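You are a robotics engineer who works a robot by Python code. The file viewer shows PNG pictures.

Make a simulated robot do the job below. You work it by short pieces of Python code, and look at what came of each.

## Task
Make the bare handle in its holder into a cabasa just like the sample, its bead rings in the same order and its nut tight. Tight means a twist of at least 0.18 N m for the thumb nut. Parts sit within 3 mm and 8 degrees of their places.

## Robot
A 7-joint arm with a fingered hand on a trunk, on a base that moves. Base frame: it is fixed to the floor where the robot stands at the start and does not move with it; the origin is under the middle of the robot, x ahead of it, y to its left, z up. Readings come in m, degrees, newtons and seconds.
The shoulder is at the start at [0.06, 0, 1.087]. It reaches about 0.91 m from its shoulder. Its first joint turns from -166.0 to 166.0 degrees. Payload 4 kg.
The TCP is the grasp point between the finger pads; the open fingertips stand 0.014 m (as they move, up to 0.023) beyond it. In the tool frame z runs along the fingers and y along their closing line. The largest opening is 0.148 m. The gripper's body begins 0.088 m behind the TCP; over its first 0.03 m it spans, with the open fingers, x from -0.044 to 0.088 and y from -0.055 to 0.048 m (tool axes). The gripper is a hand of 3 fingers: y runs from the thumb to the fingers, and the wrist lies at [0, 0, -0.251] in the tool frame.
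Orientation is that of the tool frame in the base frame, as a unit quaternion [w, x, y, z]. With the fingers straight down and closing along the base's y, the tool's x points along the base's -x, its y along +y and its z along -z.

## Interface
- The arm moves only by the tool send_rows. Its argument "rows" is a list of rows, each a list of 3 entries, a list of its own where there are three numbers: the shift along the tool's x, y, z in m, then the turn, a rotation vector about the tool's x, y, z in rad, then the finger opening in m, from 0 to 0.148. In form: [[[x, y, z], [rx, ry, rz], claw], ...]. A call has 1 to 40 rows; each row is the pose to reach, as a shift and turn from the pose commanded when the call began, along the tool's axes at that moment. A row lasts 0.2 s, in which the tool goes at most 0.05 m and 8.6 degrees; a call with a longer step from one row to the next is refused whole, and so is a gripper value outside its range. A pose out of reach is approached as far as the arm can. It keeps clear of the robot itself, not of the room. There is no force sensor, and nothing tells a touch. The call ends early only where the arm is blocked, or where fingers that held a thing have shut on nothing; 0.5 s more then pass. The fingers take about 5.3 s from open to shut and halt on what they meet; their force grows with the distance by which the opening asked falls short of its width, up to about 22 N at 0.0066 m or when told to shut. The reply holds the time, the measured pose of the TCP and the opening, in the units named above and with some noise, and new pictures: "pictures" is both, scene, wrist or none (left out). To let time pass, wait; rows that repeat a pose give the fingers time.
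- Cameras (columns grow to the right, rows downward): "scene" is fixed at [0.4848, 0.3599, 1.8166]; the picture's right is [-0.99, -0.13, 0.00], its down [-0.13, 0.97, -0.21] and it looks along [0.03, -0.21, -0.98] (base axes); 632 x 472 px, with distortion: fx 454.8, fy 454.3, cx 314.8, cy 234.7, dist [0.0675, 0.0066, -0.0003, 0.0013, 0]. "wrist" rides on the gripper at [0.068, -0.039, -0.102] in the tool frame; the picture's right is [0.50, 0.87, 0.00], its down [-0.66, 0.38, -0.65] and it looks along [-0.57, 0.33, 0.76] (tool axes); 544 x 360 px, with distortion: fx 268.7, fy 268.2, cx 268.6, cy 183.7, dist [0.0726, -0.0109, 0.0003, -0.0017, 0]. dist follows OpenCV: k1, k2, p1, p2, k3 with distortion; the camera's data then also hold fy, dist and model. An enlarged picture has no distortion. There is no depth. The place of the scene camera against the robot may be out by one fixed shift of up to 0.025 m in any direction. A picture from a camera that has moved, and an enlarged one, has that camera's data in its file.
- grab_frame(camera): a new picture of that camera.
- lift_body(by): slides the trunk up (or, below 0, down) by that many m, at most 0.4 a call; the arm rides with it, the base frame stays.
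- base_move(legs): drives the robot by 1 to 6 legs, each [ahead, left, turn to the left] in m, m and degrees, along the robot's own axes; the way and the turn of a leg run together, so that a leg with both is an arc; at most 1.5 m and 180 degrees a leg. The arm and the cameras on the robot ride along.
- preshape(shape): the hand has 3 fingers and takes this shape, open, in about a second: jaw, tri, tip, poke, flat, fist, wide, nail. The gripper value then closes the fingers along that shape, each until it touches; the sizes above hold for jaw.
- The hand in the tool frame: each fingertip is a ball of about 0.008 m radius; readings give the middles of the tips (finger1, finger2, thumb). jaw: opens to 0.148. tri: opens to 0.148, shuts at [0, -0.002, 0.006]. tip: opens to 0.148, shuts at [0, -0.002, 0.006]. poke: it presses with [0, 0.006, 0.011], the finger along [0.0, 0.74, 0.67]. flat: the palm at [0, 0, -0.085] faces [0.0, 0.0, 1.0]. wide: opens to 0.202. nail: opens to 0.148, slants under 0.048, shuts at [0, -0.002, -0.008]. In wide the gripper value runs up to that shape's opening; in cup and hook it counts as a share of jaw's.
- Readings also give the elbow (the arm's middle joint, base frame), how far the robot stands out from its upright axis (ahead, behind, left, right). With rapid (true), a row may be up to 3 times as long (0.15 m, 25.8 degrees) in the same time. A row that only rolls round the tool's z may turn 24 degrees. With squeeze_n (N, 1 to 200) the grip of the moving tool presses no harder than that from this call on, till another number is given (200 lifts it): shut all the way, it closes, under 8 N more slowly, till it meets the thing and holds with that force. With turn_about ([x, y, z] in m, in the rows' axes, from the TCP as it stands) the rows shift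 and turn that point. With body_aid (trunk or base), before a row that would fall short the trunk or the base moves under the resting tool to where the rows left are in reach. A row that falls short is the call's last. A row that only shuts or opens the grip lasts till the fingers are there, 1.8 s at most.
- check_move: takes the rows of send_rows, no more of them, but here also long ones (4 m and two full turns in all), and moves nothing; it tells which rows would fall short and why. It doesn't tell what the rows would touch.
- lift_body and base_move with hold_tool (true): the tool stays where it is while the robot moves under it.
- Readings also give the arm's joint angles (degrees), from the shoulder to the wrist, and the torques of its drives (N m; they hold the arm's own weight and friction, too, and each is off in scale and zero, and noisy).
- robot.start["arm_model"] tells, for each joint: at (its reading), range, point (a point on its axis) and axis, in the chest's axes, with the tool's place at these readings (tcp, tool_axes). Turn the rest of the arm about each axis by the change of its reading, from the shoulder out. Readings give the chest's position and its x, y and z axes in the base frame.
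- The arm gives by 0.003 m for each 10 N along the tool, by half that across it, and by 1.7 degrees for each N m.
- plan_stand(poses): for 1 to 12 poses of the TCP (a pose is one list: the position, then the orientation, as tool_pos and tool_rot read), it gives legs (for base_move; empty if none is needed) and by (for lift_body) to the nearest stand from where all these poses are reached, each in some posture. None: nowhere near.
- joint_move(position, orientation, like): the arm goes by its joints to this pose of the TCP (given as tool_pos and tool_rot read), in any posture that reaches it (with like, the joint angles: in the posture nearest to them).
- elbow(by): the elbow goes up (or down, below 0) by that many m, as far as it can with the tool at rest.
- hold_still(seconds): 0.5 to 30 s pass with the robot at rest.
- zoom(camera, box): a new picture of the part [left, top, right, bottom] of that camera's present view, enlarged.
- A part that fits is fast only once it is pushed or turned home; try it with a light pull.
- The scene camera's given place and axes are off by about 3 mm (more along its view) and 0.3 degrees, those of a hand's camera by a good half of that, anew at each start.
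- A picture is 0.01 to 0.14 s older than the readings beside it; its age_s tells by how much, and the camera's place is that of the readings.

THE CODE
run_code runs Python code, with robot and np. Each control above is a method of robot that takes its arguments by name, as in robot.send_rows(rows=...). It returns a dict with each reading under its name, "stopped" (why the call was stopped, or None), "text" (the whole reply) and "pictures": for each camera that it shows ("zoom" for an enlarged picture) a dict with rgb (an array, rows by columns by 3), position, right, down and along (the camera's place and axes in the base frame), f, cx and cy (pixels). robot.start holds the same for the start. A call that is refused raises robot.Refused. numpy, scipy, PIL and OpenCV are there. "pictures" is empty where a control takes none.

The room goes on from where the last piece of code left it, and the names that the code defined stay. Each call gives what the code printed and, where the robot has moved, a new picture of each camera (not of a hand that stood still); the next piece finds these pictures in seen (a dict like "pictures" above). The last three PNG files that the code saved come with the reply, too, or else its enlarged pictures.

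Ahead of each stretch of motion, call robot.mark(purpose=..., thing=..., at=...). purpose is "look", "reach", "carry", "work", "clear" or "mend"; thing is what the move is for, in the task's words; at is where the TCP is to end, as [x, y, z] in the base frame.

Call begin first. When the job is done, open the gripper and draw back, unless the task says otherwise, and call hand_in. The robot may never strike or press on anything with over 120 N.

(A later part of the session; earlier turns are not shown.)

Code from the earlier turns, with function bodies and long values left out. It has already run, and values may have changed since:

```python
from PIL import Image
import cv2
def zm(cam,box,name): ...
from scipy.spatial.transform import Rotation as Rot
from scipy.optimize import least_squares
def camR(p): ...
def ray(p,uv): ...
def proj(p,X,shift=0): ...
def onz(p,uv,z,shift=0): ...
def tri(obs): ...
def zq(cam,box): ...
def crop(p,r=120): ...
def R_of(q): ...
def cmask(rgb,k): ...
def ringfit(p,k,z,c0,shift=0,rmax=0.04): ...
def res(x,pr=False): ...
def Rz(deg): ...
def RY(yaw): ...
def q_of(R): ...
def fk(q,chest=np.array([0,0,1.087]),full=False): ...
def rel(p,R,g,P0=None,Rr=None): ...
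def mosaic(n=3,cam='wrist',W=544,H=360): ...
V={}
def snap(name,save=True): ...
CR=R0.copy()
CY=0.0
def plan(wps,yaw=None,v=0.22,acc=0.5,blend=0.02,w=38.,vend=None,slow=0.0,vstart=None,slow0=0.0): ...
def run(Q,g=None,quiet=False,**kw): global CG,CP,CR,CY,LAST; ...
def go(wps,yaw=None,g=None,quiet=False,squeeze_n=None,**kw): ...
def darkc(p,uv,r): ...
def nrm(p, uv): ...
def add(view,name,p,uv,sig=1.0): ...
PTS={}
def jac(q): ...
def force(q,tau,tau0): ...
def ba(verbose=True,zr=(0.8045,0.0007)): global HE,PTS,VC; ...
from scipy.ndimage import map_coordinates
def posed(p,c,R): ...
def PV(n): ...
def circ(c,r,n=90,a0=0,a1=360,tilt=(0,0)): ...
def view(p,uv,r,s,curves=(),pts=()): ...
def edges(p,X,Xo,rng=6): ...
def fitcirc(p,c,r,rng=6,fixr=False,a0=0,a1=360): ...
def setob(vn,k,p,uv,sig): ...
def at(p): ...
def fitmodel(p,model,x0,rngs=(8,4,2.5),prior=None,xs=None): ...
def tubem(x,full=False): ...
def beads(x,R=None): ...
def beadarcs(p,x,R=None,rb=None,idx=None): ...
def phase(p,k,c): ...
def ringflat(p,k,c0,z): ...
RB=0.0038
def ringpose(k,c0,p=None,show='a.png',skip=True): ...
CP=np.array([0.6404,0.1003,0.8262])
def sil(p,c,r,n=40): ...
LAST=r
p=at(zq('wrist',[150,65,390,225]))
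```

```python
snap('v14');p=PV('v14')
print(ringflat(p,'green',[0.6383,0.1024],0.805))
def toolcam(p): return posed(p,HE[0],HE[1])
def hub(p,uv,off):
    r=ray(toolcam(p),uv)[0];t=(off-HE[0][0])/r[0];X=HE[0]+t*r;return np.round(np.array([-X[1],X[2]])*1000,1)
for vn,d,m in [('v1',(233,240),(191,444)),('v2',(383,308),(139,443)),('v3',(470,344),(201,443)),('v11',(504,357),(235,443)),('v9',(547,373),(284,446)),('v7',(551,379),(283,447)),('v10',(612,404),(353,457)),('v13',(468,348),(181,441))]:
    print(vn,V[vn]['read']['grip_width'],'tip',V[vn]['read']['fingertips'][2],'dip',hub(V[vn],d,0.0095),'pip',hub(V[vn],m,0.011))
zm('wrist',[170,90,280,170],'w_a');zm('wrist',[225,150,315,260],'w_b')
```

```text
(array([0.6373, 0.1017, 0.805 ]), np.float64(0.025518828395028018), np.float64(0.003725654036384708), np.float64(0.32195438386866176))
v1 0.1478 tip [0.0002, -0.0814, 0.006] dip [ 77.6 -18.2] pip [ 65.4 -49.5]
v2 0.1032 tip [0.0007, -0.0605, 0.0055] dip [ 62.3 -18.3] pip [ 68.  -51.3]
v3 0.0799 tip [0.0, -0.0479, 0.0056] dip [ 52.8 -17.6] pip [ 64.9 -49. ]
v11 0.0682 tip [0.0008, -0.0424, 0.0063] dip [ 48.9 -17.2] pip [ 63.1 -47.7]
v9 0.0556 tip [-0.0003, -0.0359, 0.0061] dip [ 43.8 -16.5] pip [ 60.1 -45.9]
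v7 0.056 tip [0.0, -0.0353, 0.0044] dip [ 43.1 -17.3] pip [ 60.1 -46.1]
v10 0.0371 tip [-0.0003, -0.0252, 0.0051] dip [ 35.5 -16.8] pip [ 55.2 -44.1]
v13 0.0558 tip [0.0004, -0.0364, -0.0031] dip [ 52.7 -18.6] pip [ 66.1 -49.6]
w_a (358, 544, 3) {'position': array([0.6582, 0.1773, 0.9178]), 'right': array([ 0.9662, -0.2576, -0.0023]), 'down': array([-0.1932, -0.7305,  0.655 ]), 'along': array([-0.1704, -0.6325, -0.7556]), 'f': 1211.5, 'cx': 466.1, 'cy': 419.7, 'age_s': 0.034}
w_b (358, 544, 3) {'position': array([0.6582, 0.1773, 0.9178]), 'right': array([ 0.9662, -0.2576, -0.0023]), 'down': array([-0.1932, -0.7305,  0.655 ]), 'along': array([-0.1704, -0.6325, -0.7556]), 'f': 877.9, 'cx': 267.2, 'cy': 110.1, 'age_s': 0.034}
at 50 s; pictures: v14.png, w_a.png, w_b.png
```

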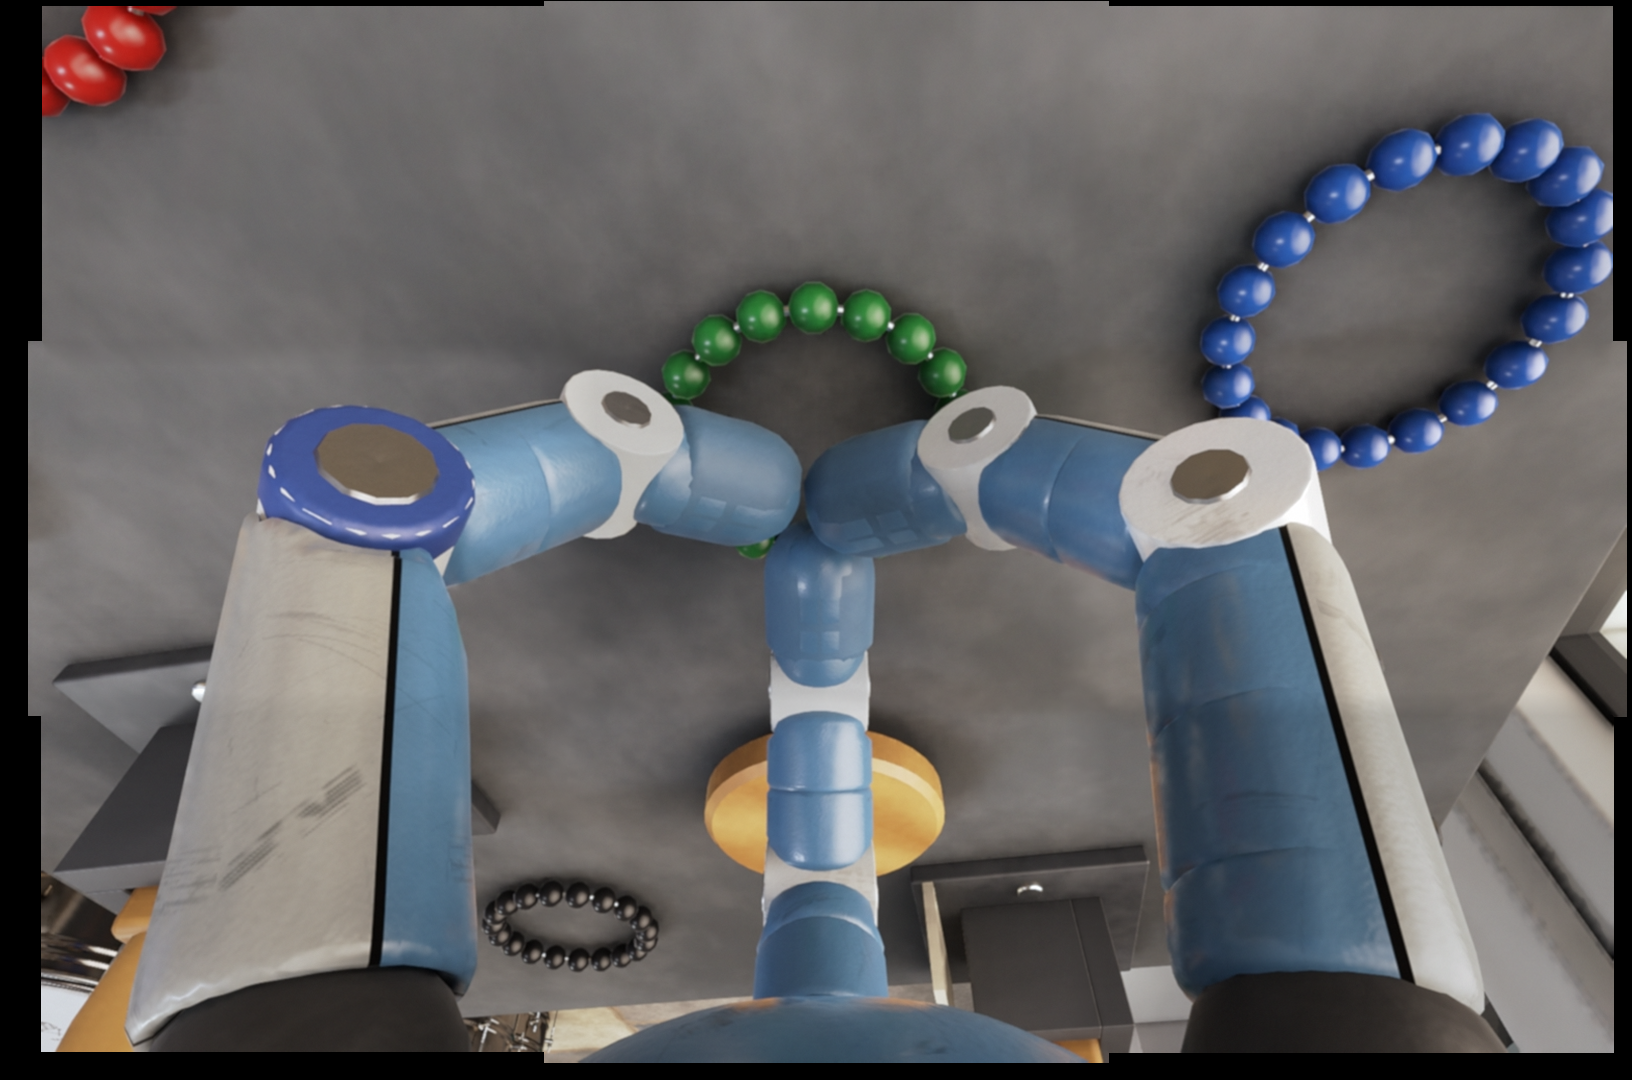

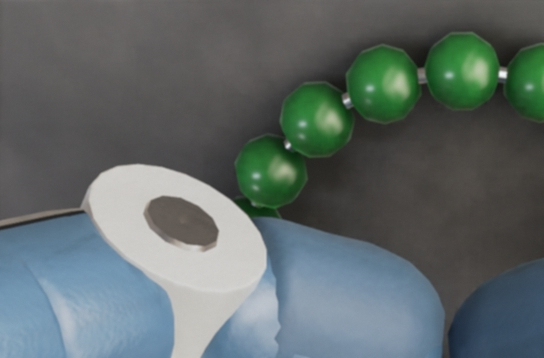

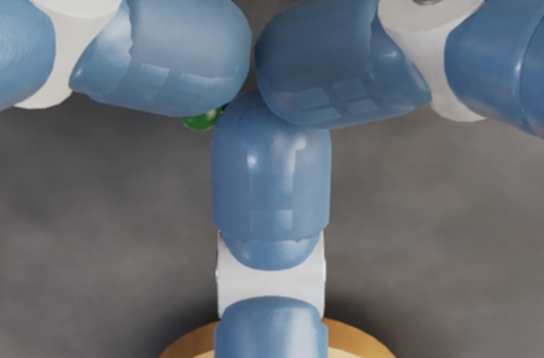

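```python
r=robot.hold_still(seconds=0.5);print(r['fingertips'],r['grip_width']);V['v14']['read']=r
def hubc(p,uv):
    u,v=int(uv[0]),int(uv[1]);R=110;a=cv2.GaussianBlur(p['rgb'],(0,0),1.0).astype(float)
    d=np.linalg.norm(a-a[v,u],axis=2);m=(d<45).astype(np.uint8);m=cv2.morphologyEx(m,cv2.MORPH_OPEN,np.ones((5,5)))
    n,l=cv2.connectedComponents(m);y,x=np.nonzero(l==l[v,u]);return np.c_[x,y]
H={'v1':[(233,240),(1401,242),(1460,446)],'v2':[(383,308),(1292,282),(1473,446)],'v3':[(470,344),(1221,305),(1418,447)],'v4':[(500,355),(1189,318),(1394,449)],'v11':[(504,357),(1177,319),(1377,450)],'v9':[(547,373),(1137,334),(1338,454)],'v7':[(551,379),(1130,340),(1338,455)],'v10':[(612,404),(1068,357),(1263,461)],'v13':[(468,348),(1176,340),(1440,446)],'v14':[(626,408),(971,425),(1210,476)]}
HP={vn:[hubc(V[vn],uv) for uv in l] for vn,l in H.items()}
print({vn:[len(x) for x in l] for vn,l in HP.items()})
er={'t':np.array([0,-1.,0]),'f':np.array([np.cos(np.pi/6),0.5,0])};en={'t':np.array([1.,0,0]),'f':np.array([0.5,-np.cos(np.pi/6),0])}
RAYS={vn:[ray(toolcam(V[vn]),px[::7]) for px in l] for vn,l in HP.items()}
def hubpos(vn,i,off,c):
    k='t' if i==0 else 'f';r=RAYS[vn][i];t=(off-c@en[k])/(r@en[k]);X=c+r*t[:,None];w=t**2/abs(r@en[k])*(r@HE[1][2])**3
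    X=(X*w[:,None]).sum(0)/w.sum();return np.array([X@er[k],X[2]])
def rk(x,pr=False):
    c=HE[0]+x[:3];o=[]
    for vn in H:
        T=np.array(V[vn]['read']['fingertips']);tt=np.array([T[2]@er['t'],T[2,2]]);tf=np.array([T[0]@er['f'],T[0,2]])
        a=hubpos(vn,0,x[3],c);b=hubpos(vn,1,x[3],c);m=hubpos(vn,2,x[5],c)
        o+=[(np.linalg.norm(tt-a)-x[4])/0.0004,(np.linalg.norm(tf-b)-x[4])/0.0004,(np.linalg.norm(m-b)-x[6])/0.0001]
        if pr: print(vn,np.round(a*1000,1),np.round(b*1000,1),np.round(m*1000,1),np.round(o[-3:],1),np.round(np.degrees(np.arctan2(*( (a-tt)*[1,-1]))),1),np.round(np.degrees(np.arctan2(*((b-tf)*[1,-1]))),1))
    return np.r_[o,x[:2]/0.0004,(x[3]-0.009)/0.001]
f=least_squares(rk,[0,0,0,0.009,0.024,0.011,0.033],x_scale=0.001);print(f.x*1000,np.sqrt(np.diag(np.linalg.inv(f.jac.T@f.jac)))*1000,f.cost);rk(f.x,True);
```

```text
[[0.0058, 0.0024, -0.0064], [-0.0082, 0.0039, -0.0062], [0.0, -0.0087, -0.0073]] 0.0001
{'v1': [1904, 1891, 5005], 'v2': [1443, 1653, 5396], 'v3': [1234, 1285, 4380], 'v4': [1187, 1234, 4052], 'v11': [1244, 1179, 3883], 'v9': [1174, 1029, 3500], 'v7': [1114, 1055, 3442], 'v10': [1067, 956, 3049], 'v13': [1320, 1267, 4505], 'v14': [1062, 954, 2765]}
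[ 0.5074  0.1175 -4.2783  7.8179 24.9126  8.6015 34.3938] [0.3177 0.2084 1.1277 0.756  0.5406 0.8387 0.5353] 48.54459299207553
v1 [ 78.9 -19.1] [ 78.6 -19.6] [ 67.  -51.9] [ 0.7  0.9 -0.7] -5.6 -6.1
v2 [ 63.1 -18.9] [ 68. -18.] [ 67.7 -52.5] [-0.9  1.4  0.8] 6.0 20.5
v3 [ 53.1 -18.3] [ 60.6 -16.2] [ 64.5 -50.3] [-1.1  2.3 -0.7] 12.3 27.9
v4 [ 49.5 -17.9] [ 57.  -15.8] [ 63.1 -49.4] [ 1.6 -1.3 -2.4] 16.4 33.6
v11 [ 49.  -18.2] [ 55.8 -14.9] [ 62.1 -48.8] [ 1.2 -0.1  0.8] 15.1 34.9
v9 [ 43.8 -17.7] [ 51.1 -14. ] [ 59.5 -47.4] [0.3 1.  0.4] 18.5 37.4
v7 [ 43.2 -18.1] [ 50.1 -14.7] [ 59.3 -47.5] [-2.7 -0.4 -2.8] 19.3 36.7
v10 [ 35.1 -17.9] [ 42.5 -12.1] [ 54.  -44.9] [0.2 0.1 4.3] 23.3 43.6
v13 [ 52.9 -19.8] [ 54.4 -18.7] [ 66.  -51.1] [-3.5 -1.7  0.1] 44.6 49.6
v14 [ 33.3 -17.2] [ 27.9 -17. ] [ 49.3 -43.9] [ 3.9 -2.   0.1] 68.1 64.0
at 51 s; pictures: scene, wrist
```

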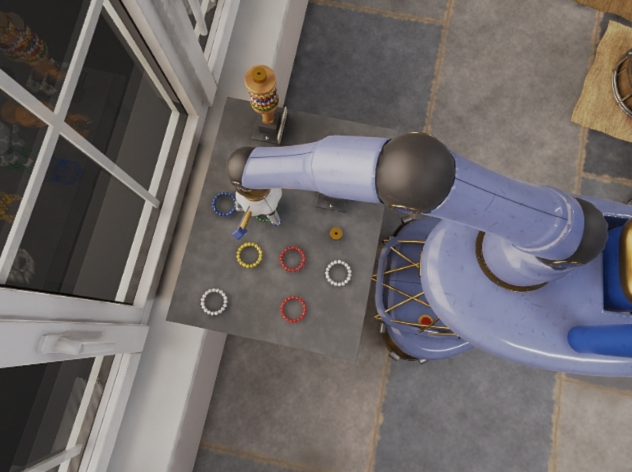

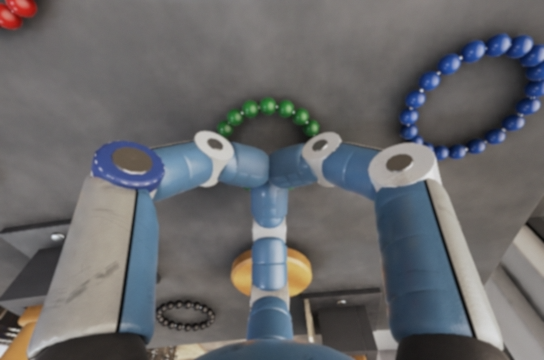

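```python
def ringpose(k,c0,p=None,show='a.png',dz=(-0.012,0.006)):
    p=at(zq('wrist',[150,65,390,225])) if p is None else p
    m=cv2.GaussianBlur(cmask(p['rgb'],k).astype(np.float32),(0,0),1.5)
    c,r,_=ringfit(p,k,c0[2],c0,rmax=0.04);best=None
    for s in np.linspace(0.94,1.09,11):
        cc=p['position']+(c-p['position'])*s
        for ph in np.linspace(0,2*np.pi/19,12,endpoint=False):
            uv=proj(p,np.vstack(beadarcs(p,np.r_[cc,0,0,ph],rb=0.0033)));sc=map_coordinates(m,[uv[:,1],uv[:,0]],order=1).mean()
            if best is None or sc>best[0]: best=(sc,np.r_[cc,0,0,ph])
    x=best[1]
    for rg in((6,3),(3,2)):
        vis=[]
        for i in range(19):
            uv=proj(p,np.vstack(beadarcs(p,x[:6],rb=0.0027,idx=[i])));vis.append(map_coordinates(m,[uv[:,1],uv[:,0]],order=1).mean())
        vis=np.array(vis);idx=[i for i in range(19) if vis[i]>0.85*np.median(vis)]
        x=fitmodel(p,lambda x:beadarcs(p,x[:6],rb=x[6],idx=idx),np.r_[x[:6],RB],rngs=rg)
    T=CP+np.array(LAST['fingertips'])@CR.T;n=Rot.from_rotvec([x[3],x[4],0]).as_matrix()[:,2]
    print(k,'centre-TCP mm',np.round((x[:3]-CP)*1000,2),'tilt',np.round(np.degrees(x[3:5]),1),'phase',round(np.degrees(x[5])%(360/19),1),'rb',round(x[6],5),'n',len(idx),'tips over ring',np.round((T-x[:3])@n*1000,1))
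    global RIM
    RIM=view(p,(272,179),179,1.6,beadarcs(p,x[:6],rb=x[6],idx=idx))
    if show: Image.fromarray(RIM).save(show)
    return x
robot.mark(purpose='mend',thing='green bead ring',at=[0.6375,0.1023,0.804])
run([[*CP,CY]]*2,0.06,squeeze_n=15)
go([[0.6376,0.1023,0.8092]],v=0.04,acc=0.15)
x=ringpose('green',[0.6376,0.1023,0.805]);ims=[RIM]
run([[*CP[:2],0.8065,CY],[*CP[:2],0.804,CY]],0)
x=ringpose('green',[0.6376,0.1023,0.804]);ims.append(RIM)
Image.fromarray(np.hstack(ims)).save('a.png')
```

```text
t 52.0 cmd [0.6381 0.1023 0.818 ] -135.0 err mm [ 0.1 -0.8  0.7] deg [-0.04  0.11  0.13] grip 0.0588 stopped None
  tips [[0.0326, 0.0195, -0.0015], [-0.0321, 0.0181, -0.0005], [0.0, -0.0376, -0.0021]] q [-3.0, 49.0, -12.1, 89.4, 13.3, 43.1, 30.1] tau [0.01, -16.76, -0.96, -4.82, -0.02, 0.02, 0.0] elbow [0.3976, 0.1583, 1.281] chest [0.0611, 0.1505, 1.0863]
t 53.1 cmd [0.6376 0.1023 0.8092] -135.0 err mm [-0.4 -0.9  1. ] deg [-0.04  0.11  0.13] grip 0.059 stopped None
  tips [[0.0326, 0.0195, -0.0015], [-0.0321, 0.0181, -0.0005], [0.0001, -0.0382, -0.0004]] q [-2.8, 49.9, -11.9, 89.5, 13.5, 42.1, 30.0] tau [-0.06, -16.46, -0.91, -5.16, -0.05, 0.09, 0.02] elbow [0.4, 0.1549, 1.2762] chest [0.0611, 0.1505, 1.0863]
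green centre-TCP mm [ 0.25 -0.13 -4.52] tilt [0.5 0.4] phase 18.5 rb 0.00373 n 16 tips over ring [6.2 5.3 4.5]
t 54.0 cmd [0.6376 0.1023 0.804 ] -135.0 err mm [-0.2  0.2  0.6] deg [-0.04  0.11  0.13] grip 0.0499 stopped None
  tips [[0.0277, 0.0158, -0.0073], [-0.0274, 0.016, -0.0068], [-0.0001, -0.0337, -0.0075]] q [-2.8, 50.4, -11.8, 89.3, 13.6, 41.7, 30.0] tau [0.13, -16.34, -0.9, -4.23, -0.06, -0.02, -0.03] elbow [0.4011, 0.1553, 1.2727] chest [0.061, 0.1506, 1.0863]
green centre-TCP mm [-0.56  0.74 -0.17] tilt [0.8 0.2] phase 0.9 rb 0.00372 n 13 tips over ring [7.5 7.4 7.3]
at 54 s; pictures: scene, wrist, a.png
```

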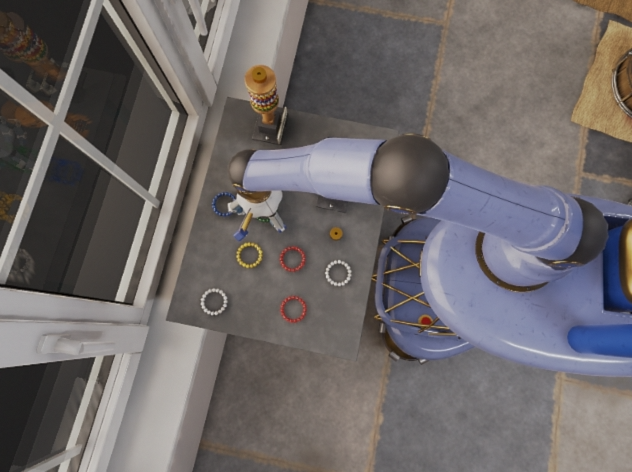

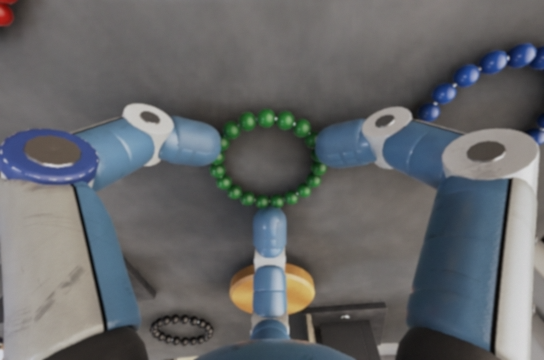

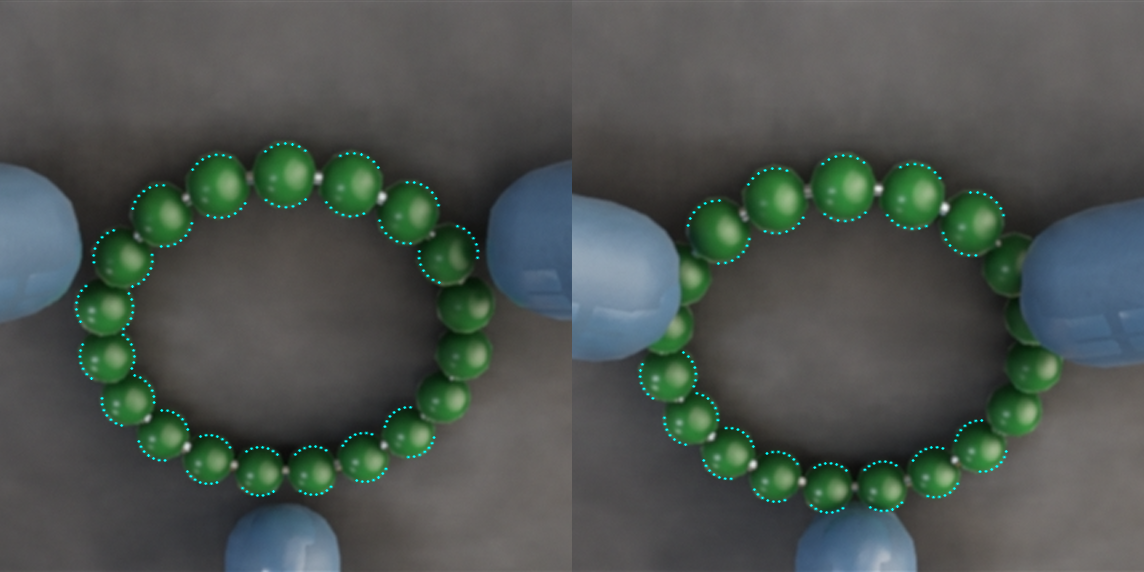

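```python
run([[*CP[:2],0.8015,CY],[*CP[:2],0.7995,CY]],0)
x=ringpose('green',CP+[0,0,0.002])
```

```text
t 54.7 cmd [0.6376 0.1023 0.7995] -135.0 err mm [-0.2  0.3  5. ] deg [0.17 0.19 0.03] grip 0.0495 stopped None
  tips [[0.028, 0.0156, -0.0074], [-0.0266, 0.0155, -0.0077], [0.0006, -0.0334, -0.0061]] q [-2.5, 50.7, -11.6, 88.8, 13.7, 42.2, 29.8] tau [-0.19, -10.91, -0.04, -2.81, 0.02, -0.61, 0.0] elbow [0.4062, 0.1526, 1.2722] chest [0.0593, 0.1516, 1.0872]
green centre-TCP mm [-0.34  0.6  -0.15] tilt [0.5 0. ] phase 1.4 rb 0.00373 n 14 tips over ring [7.5 8.1 6.1]
at 55 s; pictures: scene, wrist, a.png
```

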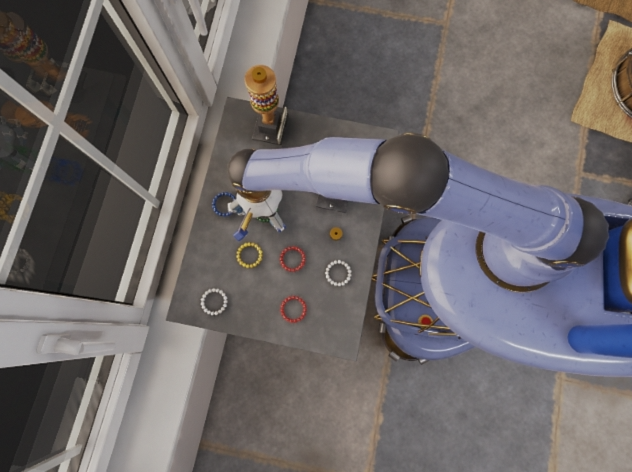

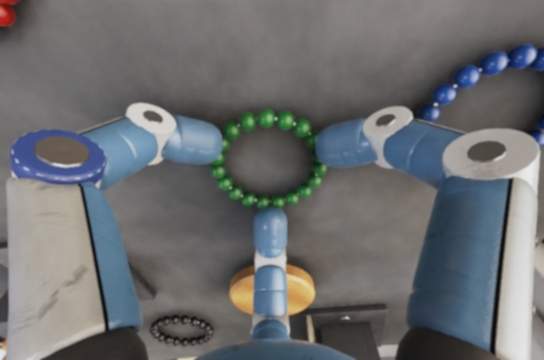

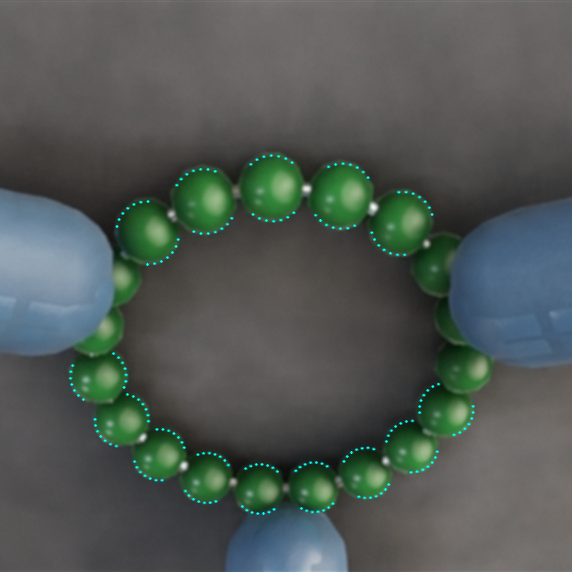

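```python
run([[*CP[:2],0.804,CY],[*CP[:2],0.808,CY]],0)
x=ringpose('green',CP+[0,0,-0.001])
```

```text
t 55.6 cmd [0.6376 0.1023 0.808 ] -135.0 err mm [0.2 0.4 0. ] deg [0.11 0.04 0.03] grip 0.0499 stopped None
  tips [[0.0275, 0.0153, -0.0084], [-0.0271, 0.0154, -0.0072], [-0.0004, -0.0336, -0.0056]] q [-2.8, 50.1, -11.8, 89.3, 13.5, 42.2, 30.1] tau [-0.46, -17.13, -1.16, -4.53, -0.07, -0.04, 0.02] elbow [0.4012, 0.1592, 1.2744] chest [0.0607, 0.1494, 1.0867]
green centre-TCP mm [-0.76  0.87 -0.89] tilt [-0.6 -1.9] phase 1.4 rb 0.00374 n 13 tips over ring [8.3 8.  7.5]
at 56 s; pictures: scene, wrist, a.png
```

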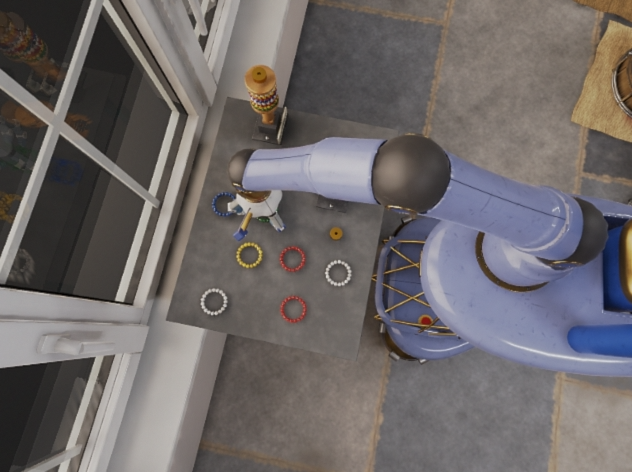

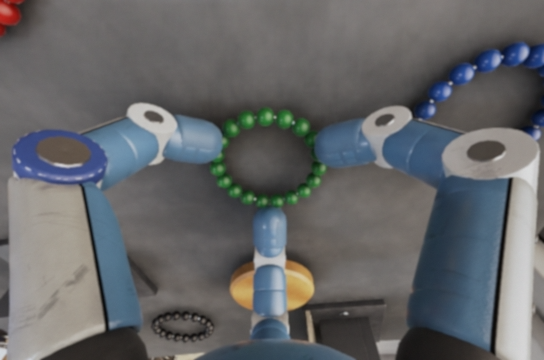

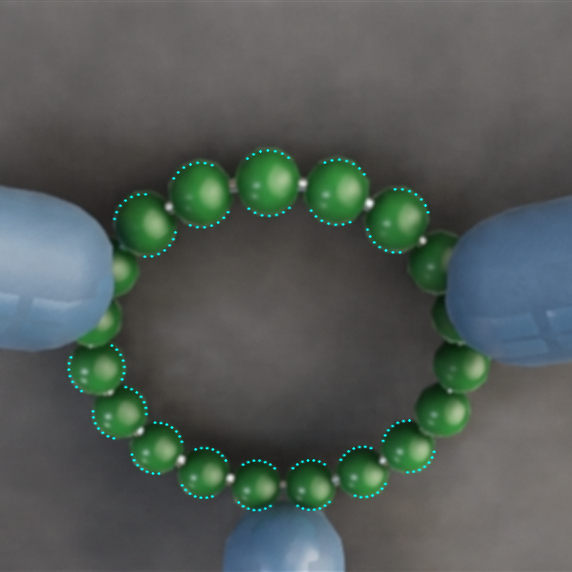

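```python
robot.mark(purpose='carry',thing='green bead ring',at=[0.4871,0.043,0.94])
run([[*CP[:2],0.812,CY],[*CP[:2],0.818,CY],[*CP[:2],0.821,CY]],0)
x=ringpose('green',CP+[0,0,-0.002])
```

```text
t 56.5 cmd [0.6376 0.1023 0.821 ] -135.0 err mm [-1.   1.  -0.2] deg [0.   0.   0.03] grip 0.049 stopped None
  tips [[0.0275, 0.0153, -0.0084], [-0.0271, 0.0154, -0.0072], [-0.0004, -0.0336, -0.0056]] q [-3.0, 48.5, -12.1, 89.6, 13.2, 43.3, 30.2] tau [0.19, -16.48, -0.99, -5.14, -0.02, 0.1, -0.04] elbow [0.3941, 0.1565, 1.2831] chest [0.0606, 0.1494, 1.0868]
green centre-TCP mm [-0.95  0.43 -1.82] tilt [-0.8 -2.3] phase 1.2 rb 0.00367 n 13 tips over ring [9.1 8.9 8.7]
at 57 s; pictures: scene, wrist, a.png
```

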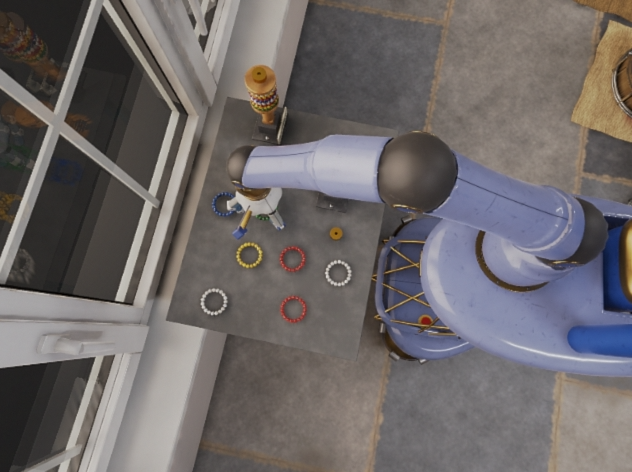

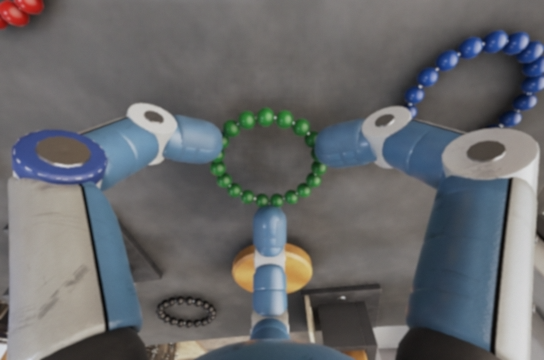

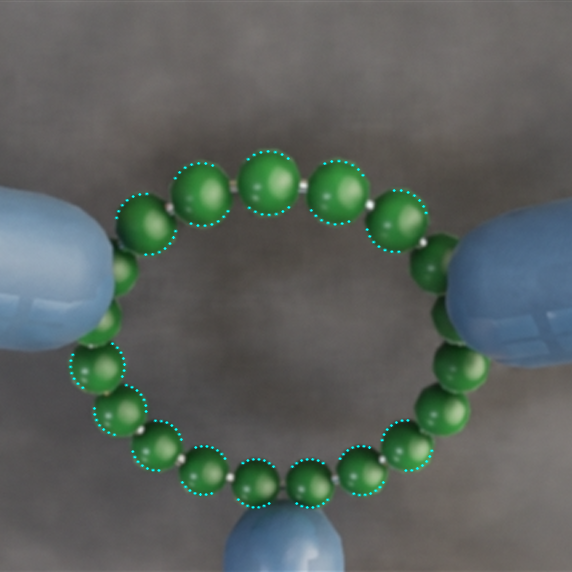

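```python
def beadpix(x): 
    p=at({'f':806.1,'cx':816,'cy':540});return proj(p,beads(x[:6]))
b0=beadpix(x)
go([[0.6376,0.1023,0.845]],v=0.05,acc=0.1)
x=ringpose('green',CP+[0,0,-0.002]);b1=beadpix(x);print(np.round((b1-b0)[::3],1).tolist())
```

```text
t 57.8 cmd [0.6376 0.1023 0.845 ] -135.0 err mm [ 0.  -0.4  1.2] deg [0.   0.   0.03] grip 0.0503 stopped None
  tips [[0.0263, 0.0158, -0.0089], [-0.0271, 0.0154, -0.0072], [-0.0004, -0.0336, -0.0056]] q [-3.4, 45.9, -12.7, 89.5, 12.6, 46.0, 30.6] tau [-0.18, -16.15, -1.11, -5.33, -0.03, 0.1, 0.01] elbow [0.3848, 0.161, 1.2938] chest [0.0607, 0.1494, 1.0868]
green centre-TCP mm [-0.79  0.16 -1.68] tilt [ 0.  -2.1] phase 1.0 rb 0.00369 n 13 tips over ring [9.5 9.2 8.1]
[[1.4, 1.9], [2.3, 2.8], [1.7, 2.5], [1.0, 1.5], [0.7, 0.5], [0.6, 0.3], [1.1, 1.4]]
at 58 s; pictures: scene, wrist, a.png
```

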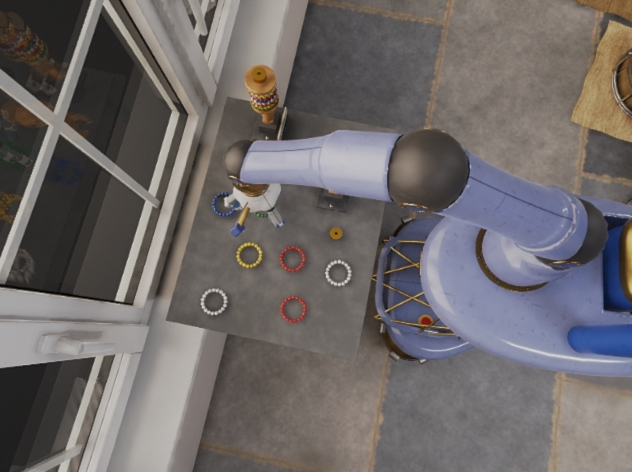

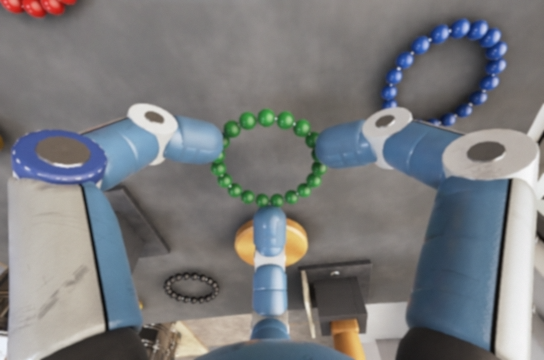

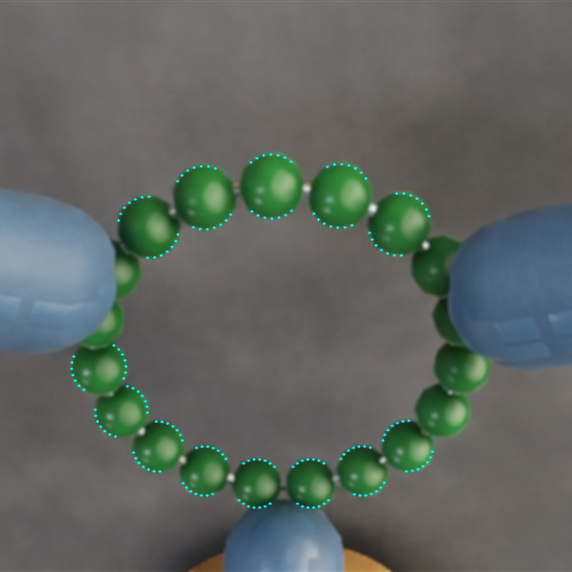

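```python
AX=np.array([0.4871,0.043]);off=x[:2]-CP[:2]
Q=plan([[0.635,0.101,0.92],[0.57,0.076,1.055],[*(AX-off),1.07],[*(AX-off),1.014]],v=0.16,acc=0.3,blend=0.016);print(Q[-9:])
run(Q)
p=at(zq('wrist',[150,45,390,225]))
x=ringpose('green',CP+[0,0,-0.002],p)
c,r=fitcirc(p,[*AX,0.9978],0.0167,4,fixr=True);print('tube',c,'ring',x[:3])
Image.fromarray(view(p,(272,179),179,2.5,[circ(c,r),circ(PTS['rodtip'],0.002,12),circ([*AX,0.931],0.0287)]+beadarcs(p,x[:6]))).save('a.png')
```

```text
[[   0.5939    0.0852    1.0054 -135.    ]
 [   0.5806    0.0801    1.0322 -135.    ]
 [   0.5632    0.0732    1.0529 -135.    ]
 [   0.5373    0.0628    1.0609 -135.    ]
 [   0.5098    0.0517    1.0655 -135.    ]
 [   0.4911    0.0441    1.0589 -135.    ]
 [   0.488     0.0429    1.0358 -135.    ]
 [   0.4879    0.0428    1.0195 -135.    ]
 [   0.4879    0.0428    1.014  -135.    ]]
t 61.3 cmd [0.4879 0.0428 1.014 ] -135.0 err mm [-0.8 -0.2  0.1] deg [0.   0.   0.03] grip 0.0505 stopped None
  tips [[0.0265, 0.0155, -0.0065], [-0.0282, 0.016, -0.007], [-0.0001, -0.0315, -0.0052]] q [-1.2, 10.4, -19.4, 113.4, 4.0, 56.9, 24.9] tau [0.26, -9.13, 0.0, -5.98, 0.04, -0.06, -0.01] elbow [0.2155, 0.1443, 1.4115] chest [0.0605, 0.1494, 1.0868]
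green centre-TCP mm [-0.53  0.2  -1.46] tilt [ 0.4 -1.6] phase 1.1 rb 0.00375 n 14 tips over ring [7.1 8.9 7.1]
tube [0.4869 0.0438 0.9978] ring [0.4874 0.043  1.0125]
at 61 s; pictures: scene, wrist, a.png
```

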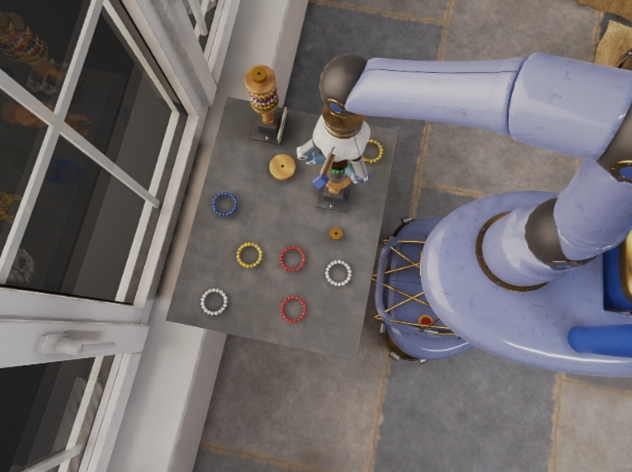

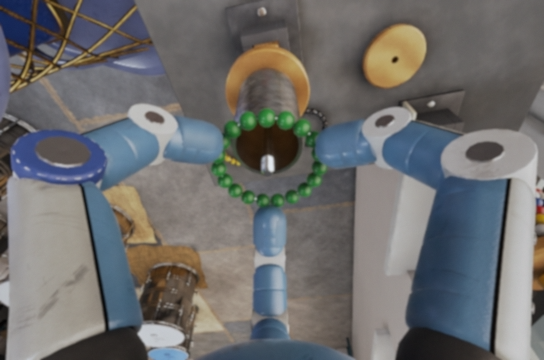

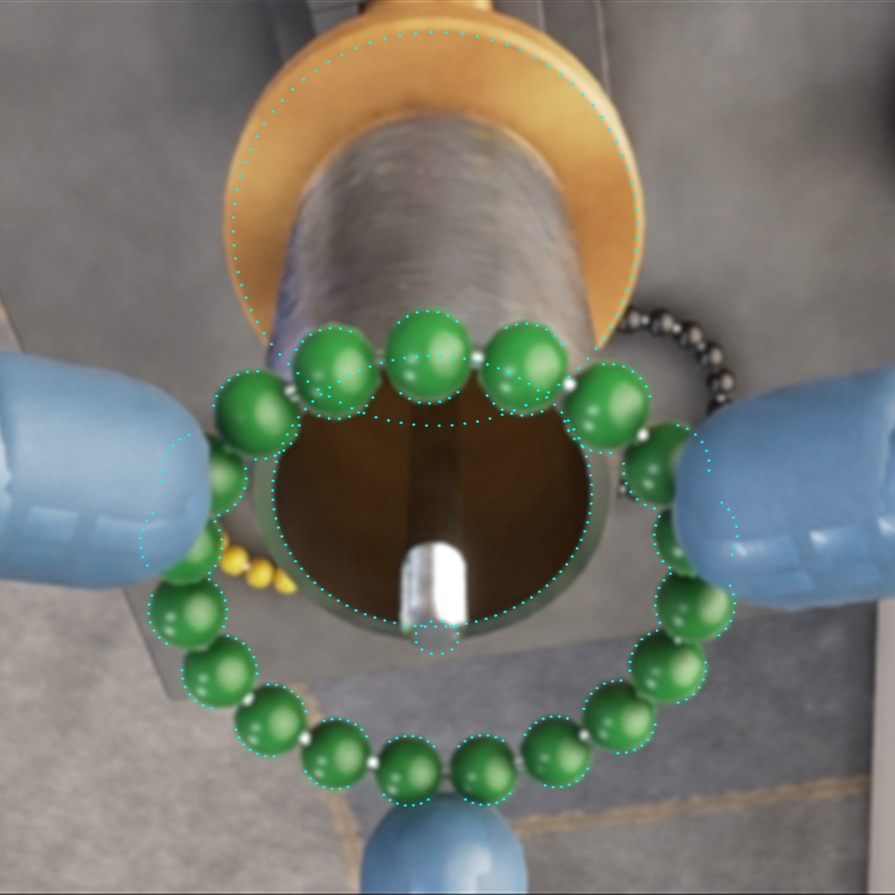

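```python
go([[0.4874,0.0435,1.006],[0.4874,0.0435,0.939]],v=0.06,acc=0.15,blend=0.002,vstart=0.025,slow0=0.02)
p=at(zq('wrist',[150,45,390,225]));Image.fromarray(view(p,(272,179),179,2.5,beadarcs(p,np.r_[CP+[-0.0005,0.0002,-0.0015],x[3:6]]))).save('a.png')
```

```text
t 63.9 cmd [0.4874 0.0435 0.939 ] -135.0 err mm [-0.9 -0.3  0.5] deg [0.11 0.04 0.03] grip 0.0508 stopped None
  tips [[0.0269, 0.0161, -0.0063], [-0.0267, 0.0165, -0.0057], [-0.0001, -0.0315, -0.0052]] q [0.4, 17.7, -18.1, 119.2, 7.7, 44.3, 21.8] tau [0.31, -10.97, -0.47, -4.82, 0.0, -0.06, -0.03] elbow [0.2547, 0.1376, 1.3964] chest [0.0607, 0.1494, 1.0868]
at 64 s; pictures: scene, wrist, a.png
```

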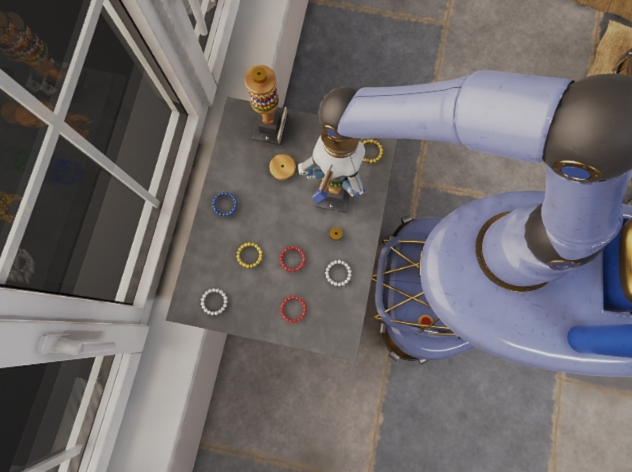

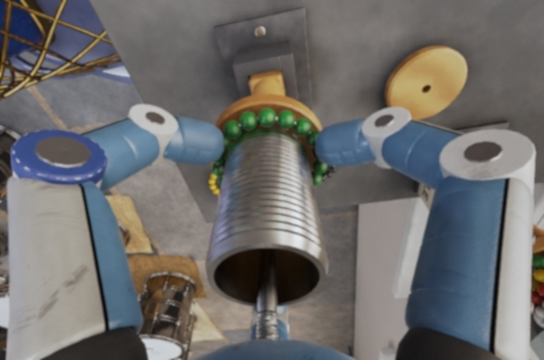

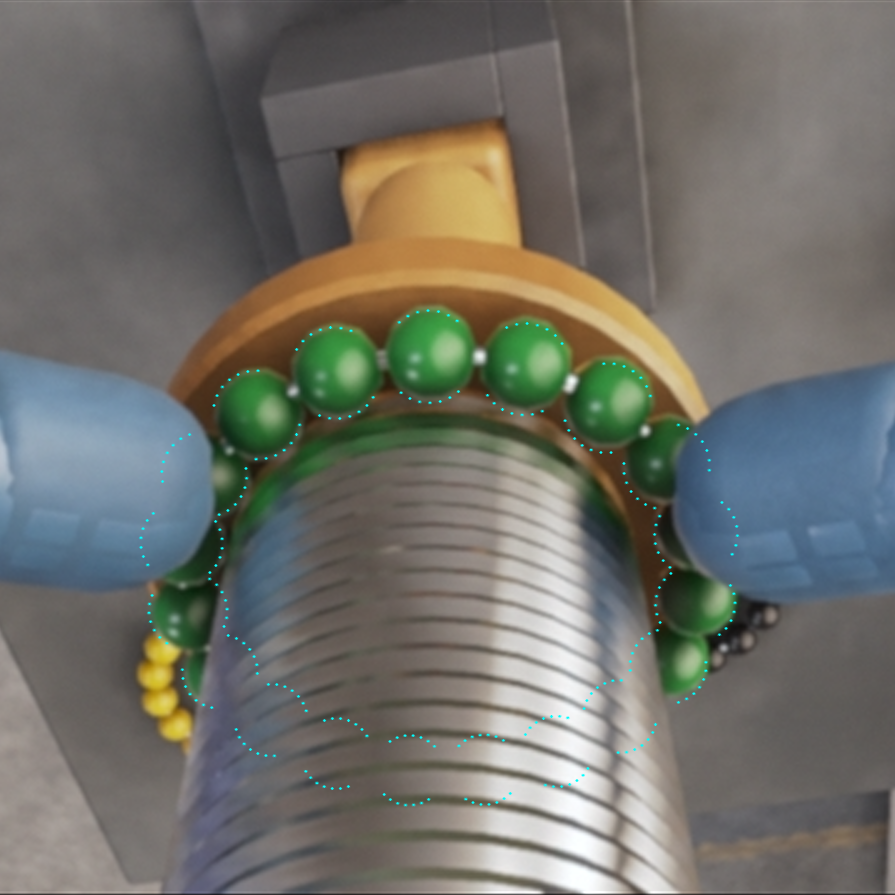

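```python
robot.mark(purpose='clear',thing='green bead ring',at=[0.487,0.043,1.05])
run([[0.4871,0.0431,0.940,CY],[0.4871,0.0431,0.943,CY]],0.061)
p=at(zq('wrist',[150,45,390,225]));Image.fromarray(view(p,(272,179),179,2.5,beadarcs(p,np.r_[AX,0.9348,0,0,x[5]]))).save('a.png')
```

```text
t 64.7 cmd [0.4871 0.0431 0.943 ] -135.0 err mm [ 0.4 -0.1  1.2] deg [0.   0.   0.03] grip 0.0552 stopped None
  tips [[0.0309, 0.0183, -0.0017], [-0.031, 0.0173, -0.0023], [0.0004, -0.0361, -0.001]] q [0.3, 17.2, -18.2, 118.9, 7.4, 44.9, 21.9] tau [0.02, -9.87, -0.38, -5.23, 0.0, 0.06, -0.01] elbow [0.2517, 0.1395, 1.397] chest [0.0606, 0.1494, 1.0868]
at 65 s; pictures: scene, wrist, a.png
```

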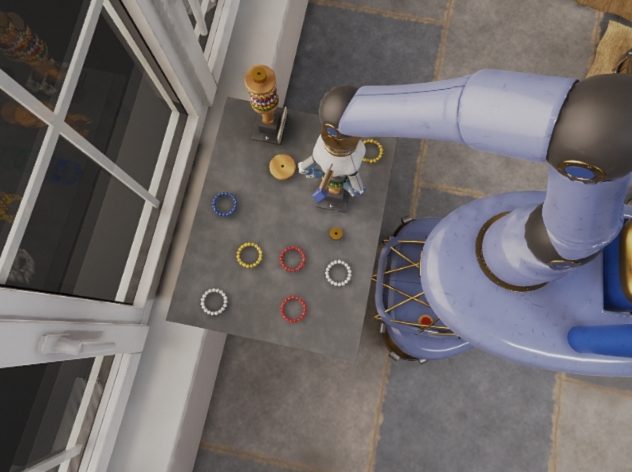

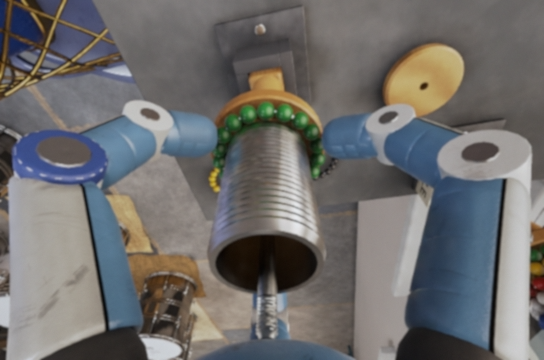

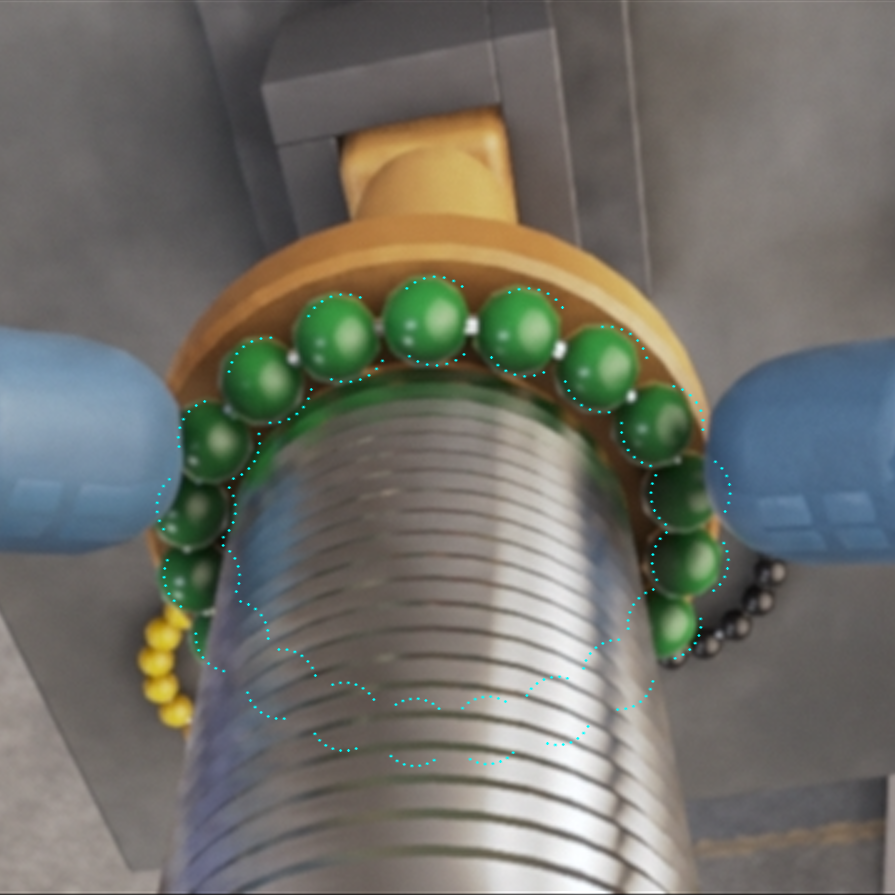

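```python
NAME={'yellowA':'yellow','yellowB':'yellow','red1':'red','red2':'red','white1':'white','white2':'white','blue':'blue'}
def arc(g):
    "waypoints from above the rod out to above a part"
    g=np.array(g[:2]);d=g-AX;L=np.linalg.norm(d);u=d/L
    return [[*AX,1.062],[*(AX+u*min(0.085,L*0.7)),1.05],[*g,0.87 if L>0.22 else 0.91]]
def approach(k,yaw=None):
    g=PTS[k][:2]+[0,-0.0005]
    robot.mark(purpose='reach',thing=NAME[k]+' bead ring',at=[g[0],g[1],0.804])
    yw=CY if yaw is None else yaw
    go(arc(g)+[[*g,0.8094]],[CY,(CY+yw)/2,yw,yw],g=0.061,blend=0.016,vend=0.04,slow=0.012)
    return ringpose(k,[*g,0.805])
def pinch(k,x):
    ims=[RIM];p=at({'f':806.1,'cx':816,'cy':540});c=x[:3]
    c=onz(p,proj(p,c),0.5*(c[2]+0.8047))[0];print('corr mm',(c-CP)[:2]*1000);assert np.linalg.norm((c-CP)[:2])<0.004
    run([[*c[:2],0.8065,CY],[*c[:2],0.804,CY],[*c[:2],0.8035,CY]],0,squeeze_n=15)
    x=ringpose(k,CP+[0,0,0.0]);ims.append(RIM)
    robot.mark(purpose='carry',thing=NAME[k]+' bead ring',at=[*AX,ZR(LEVEL)])
    run([[*c[:2],z,CY] for z in(0.807,0.813,0.819)],0)
    x=ringpose(k,CP+[0,0,-0.002]);ims.append(RIM)
    Image.fromarray(np.hstack(ims)).save('a.png');return x
def ZR(n): return 0.939+0.0078*n
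LEVEL=1
x=approach('yellowB');x=pinch('yellowB',x)
```

```text
t 68.1 cmd [0.6562 0.2095 0.8094] -135.0 err mm [-0.6 -0.6 -0.3] deg [0.   0.   0.03] grip 0.061 stopped None
  tips [[0.0327, 0.0186, -0.0001], [-0.0333, 0.0196, -0.0007], [-0.0005, -0.0379, -0.0001]] q [-12.3, 52.4, -9.2, 83.4, 10.2, 45.1, 44.4] tau [-0.21, -17.83, -0.66, -4.75, 0.02, -0.06, 0.0] elbow [0.4019, 0.2092, 1.2614] chest [0.0607, 0.1495, 1.0868]
yellowB centre-TCP mm [-1.03  0.27 -5.03] tilt [ 0.2 -0.2] phase 14.5 rb 0.00393 n 16 tips over ring [5.  5.9 5.1]
corr mm [-1.      0.3838]
t 69.2 cmd [0.6552 0.2099 0.8035] -135.0 err mm [-0.4 -0.2  2.2] deg [0.   0.   0.03] grip 0.0497 stopped None
  tips [[0.0282, 0.0163, -0.0073], [-0.0284, 0.0161, -0.0064], [0.0001, -0.0345, -0.004]] q [-12.2, 52.7, -9.1, 83.8, 10.3, 44.4, 44.2] tau [0.31, -16.03, -0.17, -4.41, 0.02, 0.0, -0.03] elbow [0.4034, 0.2063, 1.2621] chest [0.0604, 0.1494, 1.0868]
yellowB centre-TCP mm [-0.88  0.41 -0.5 ] tilt [-0.6 -0.9] phase 13.1 rb 0.00393 n 13 tips over ring [7.4 6.7 5.1]
t 70.3 cmd [0.6552 0.2099 0.819 ] -135.0 err mm [-0.8  0.5 -0.1] deg [0.   0.   0.03] grip 0.0489 stopped None
  tips [[0.0273, 0.016, -0.0083], [-0.0288, 0.0157, -0.0078], [-0.0006, -0.0339, -0.005]] q [-12.5, 51.1, -9.4, 84.1, 10.1, 45.8, 44.4] tau [-0.02, -16.87, -0.7, -5.36, -0.02, 0.08, 0.01] elbow [0.3995, 0.204, 1.2685] chest [0.0607, 0.1495, 1.0867]
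yellowB centre-TCP mm [-1.5   0.82 -0.73] tilt [-2.1 -2.3] phase 10.8 rb 0.00387 n 12 tips over ring [8.  7.7 7.5]
at 70 s; pictures: scene, wrist, a.png
```

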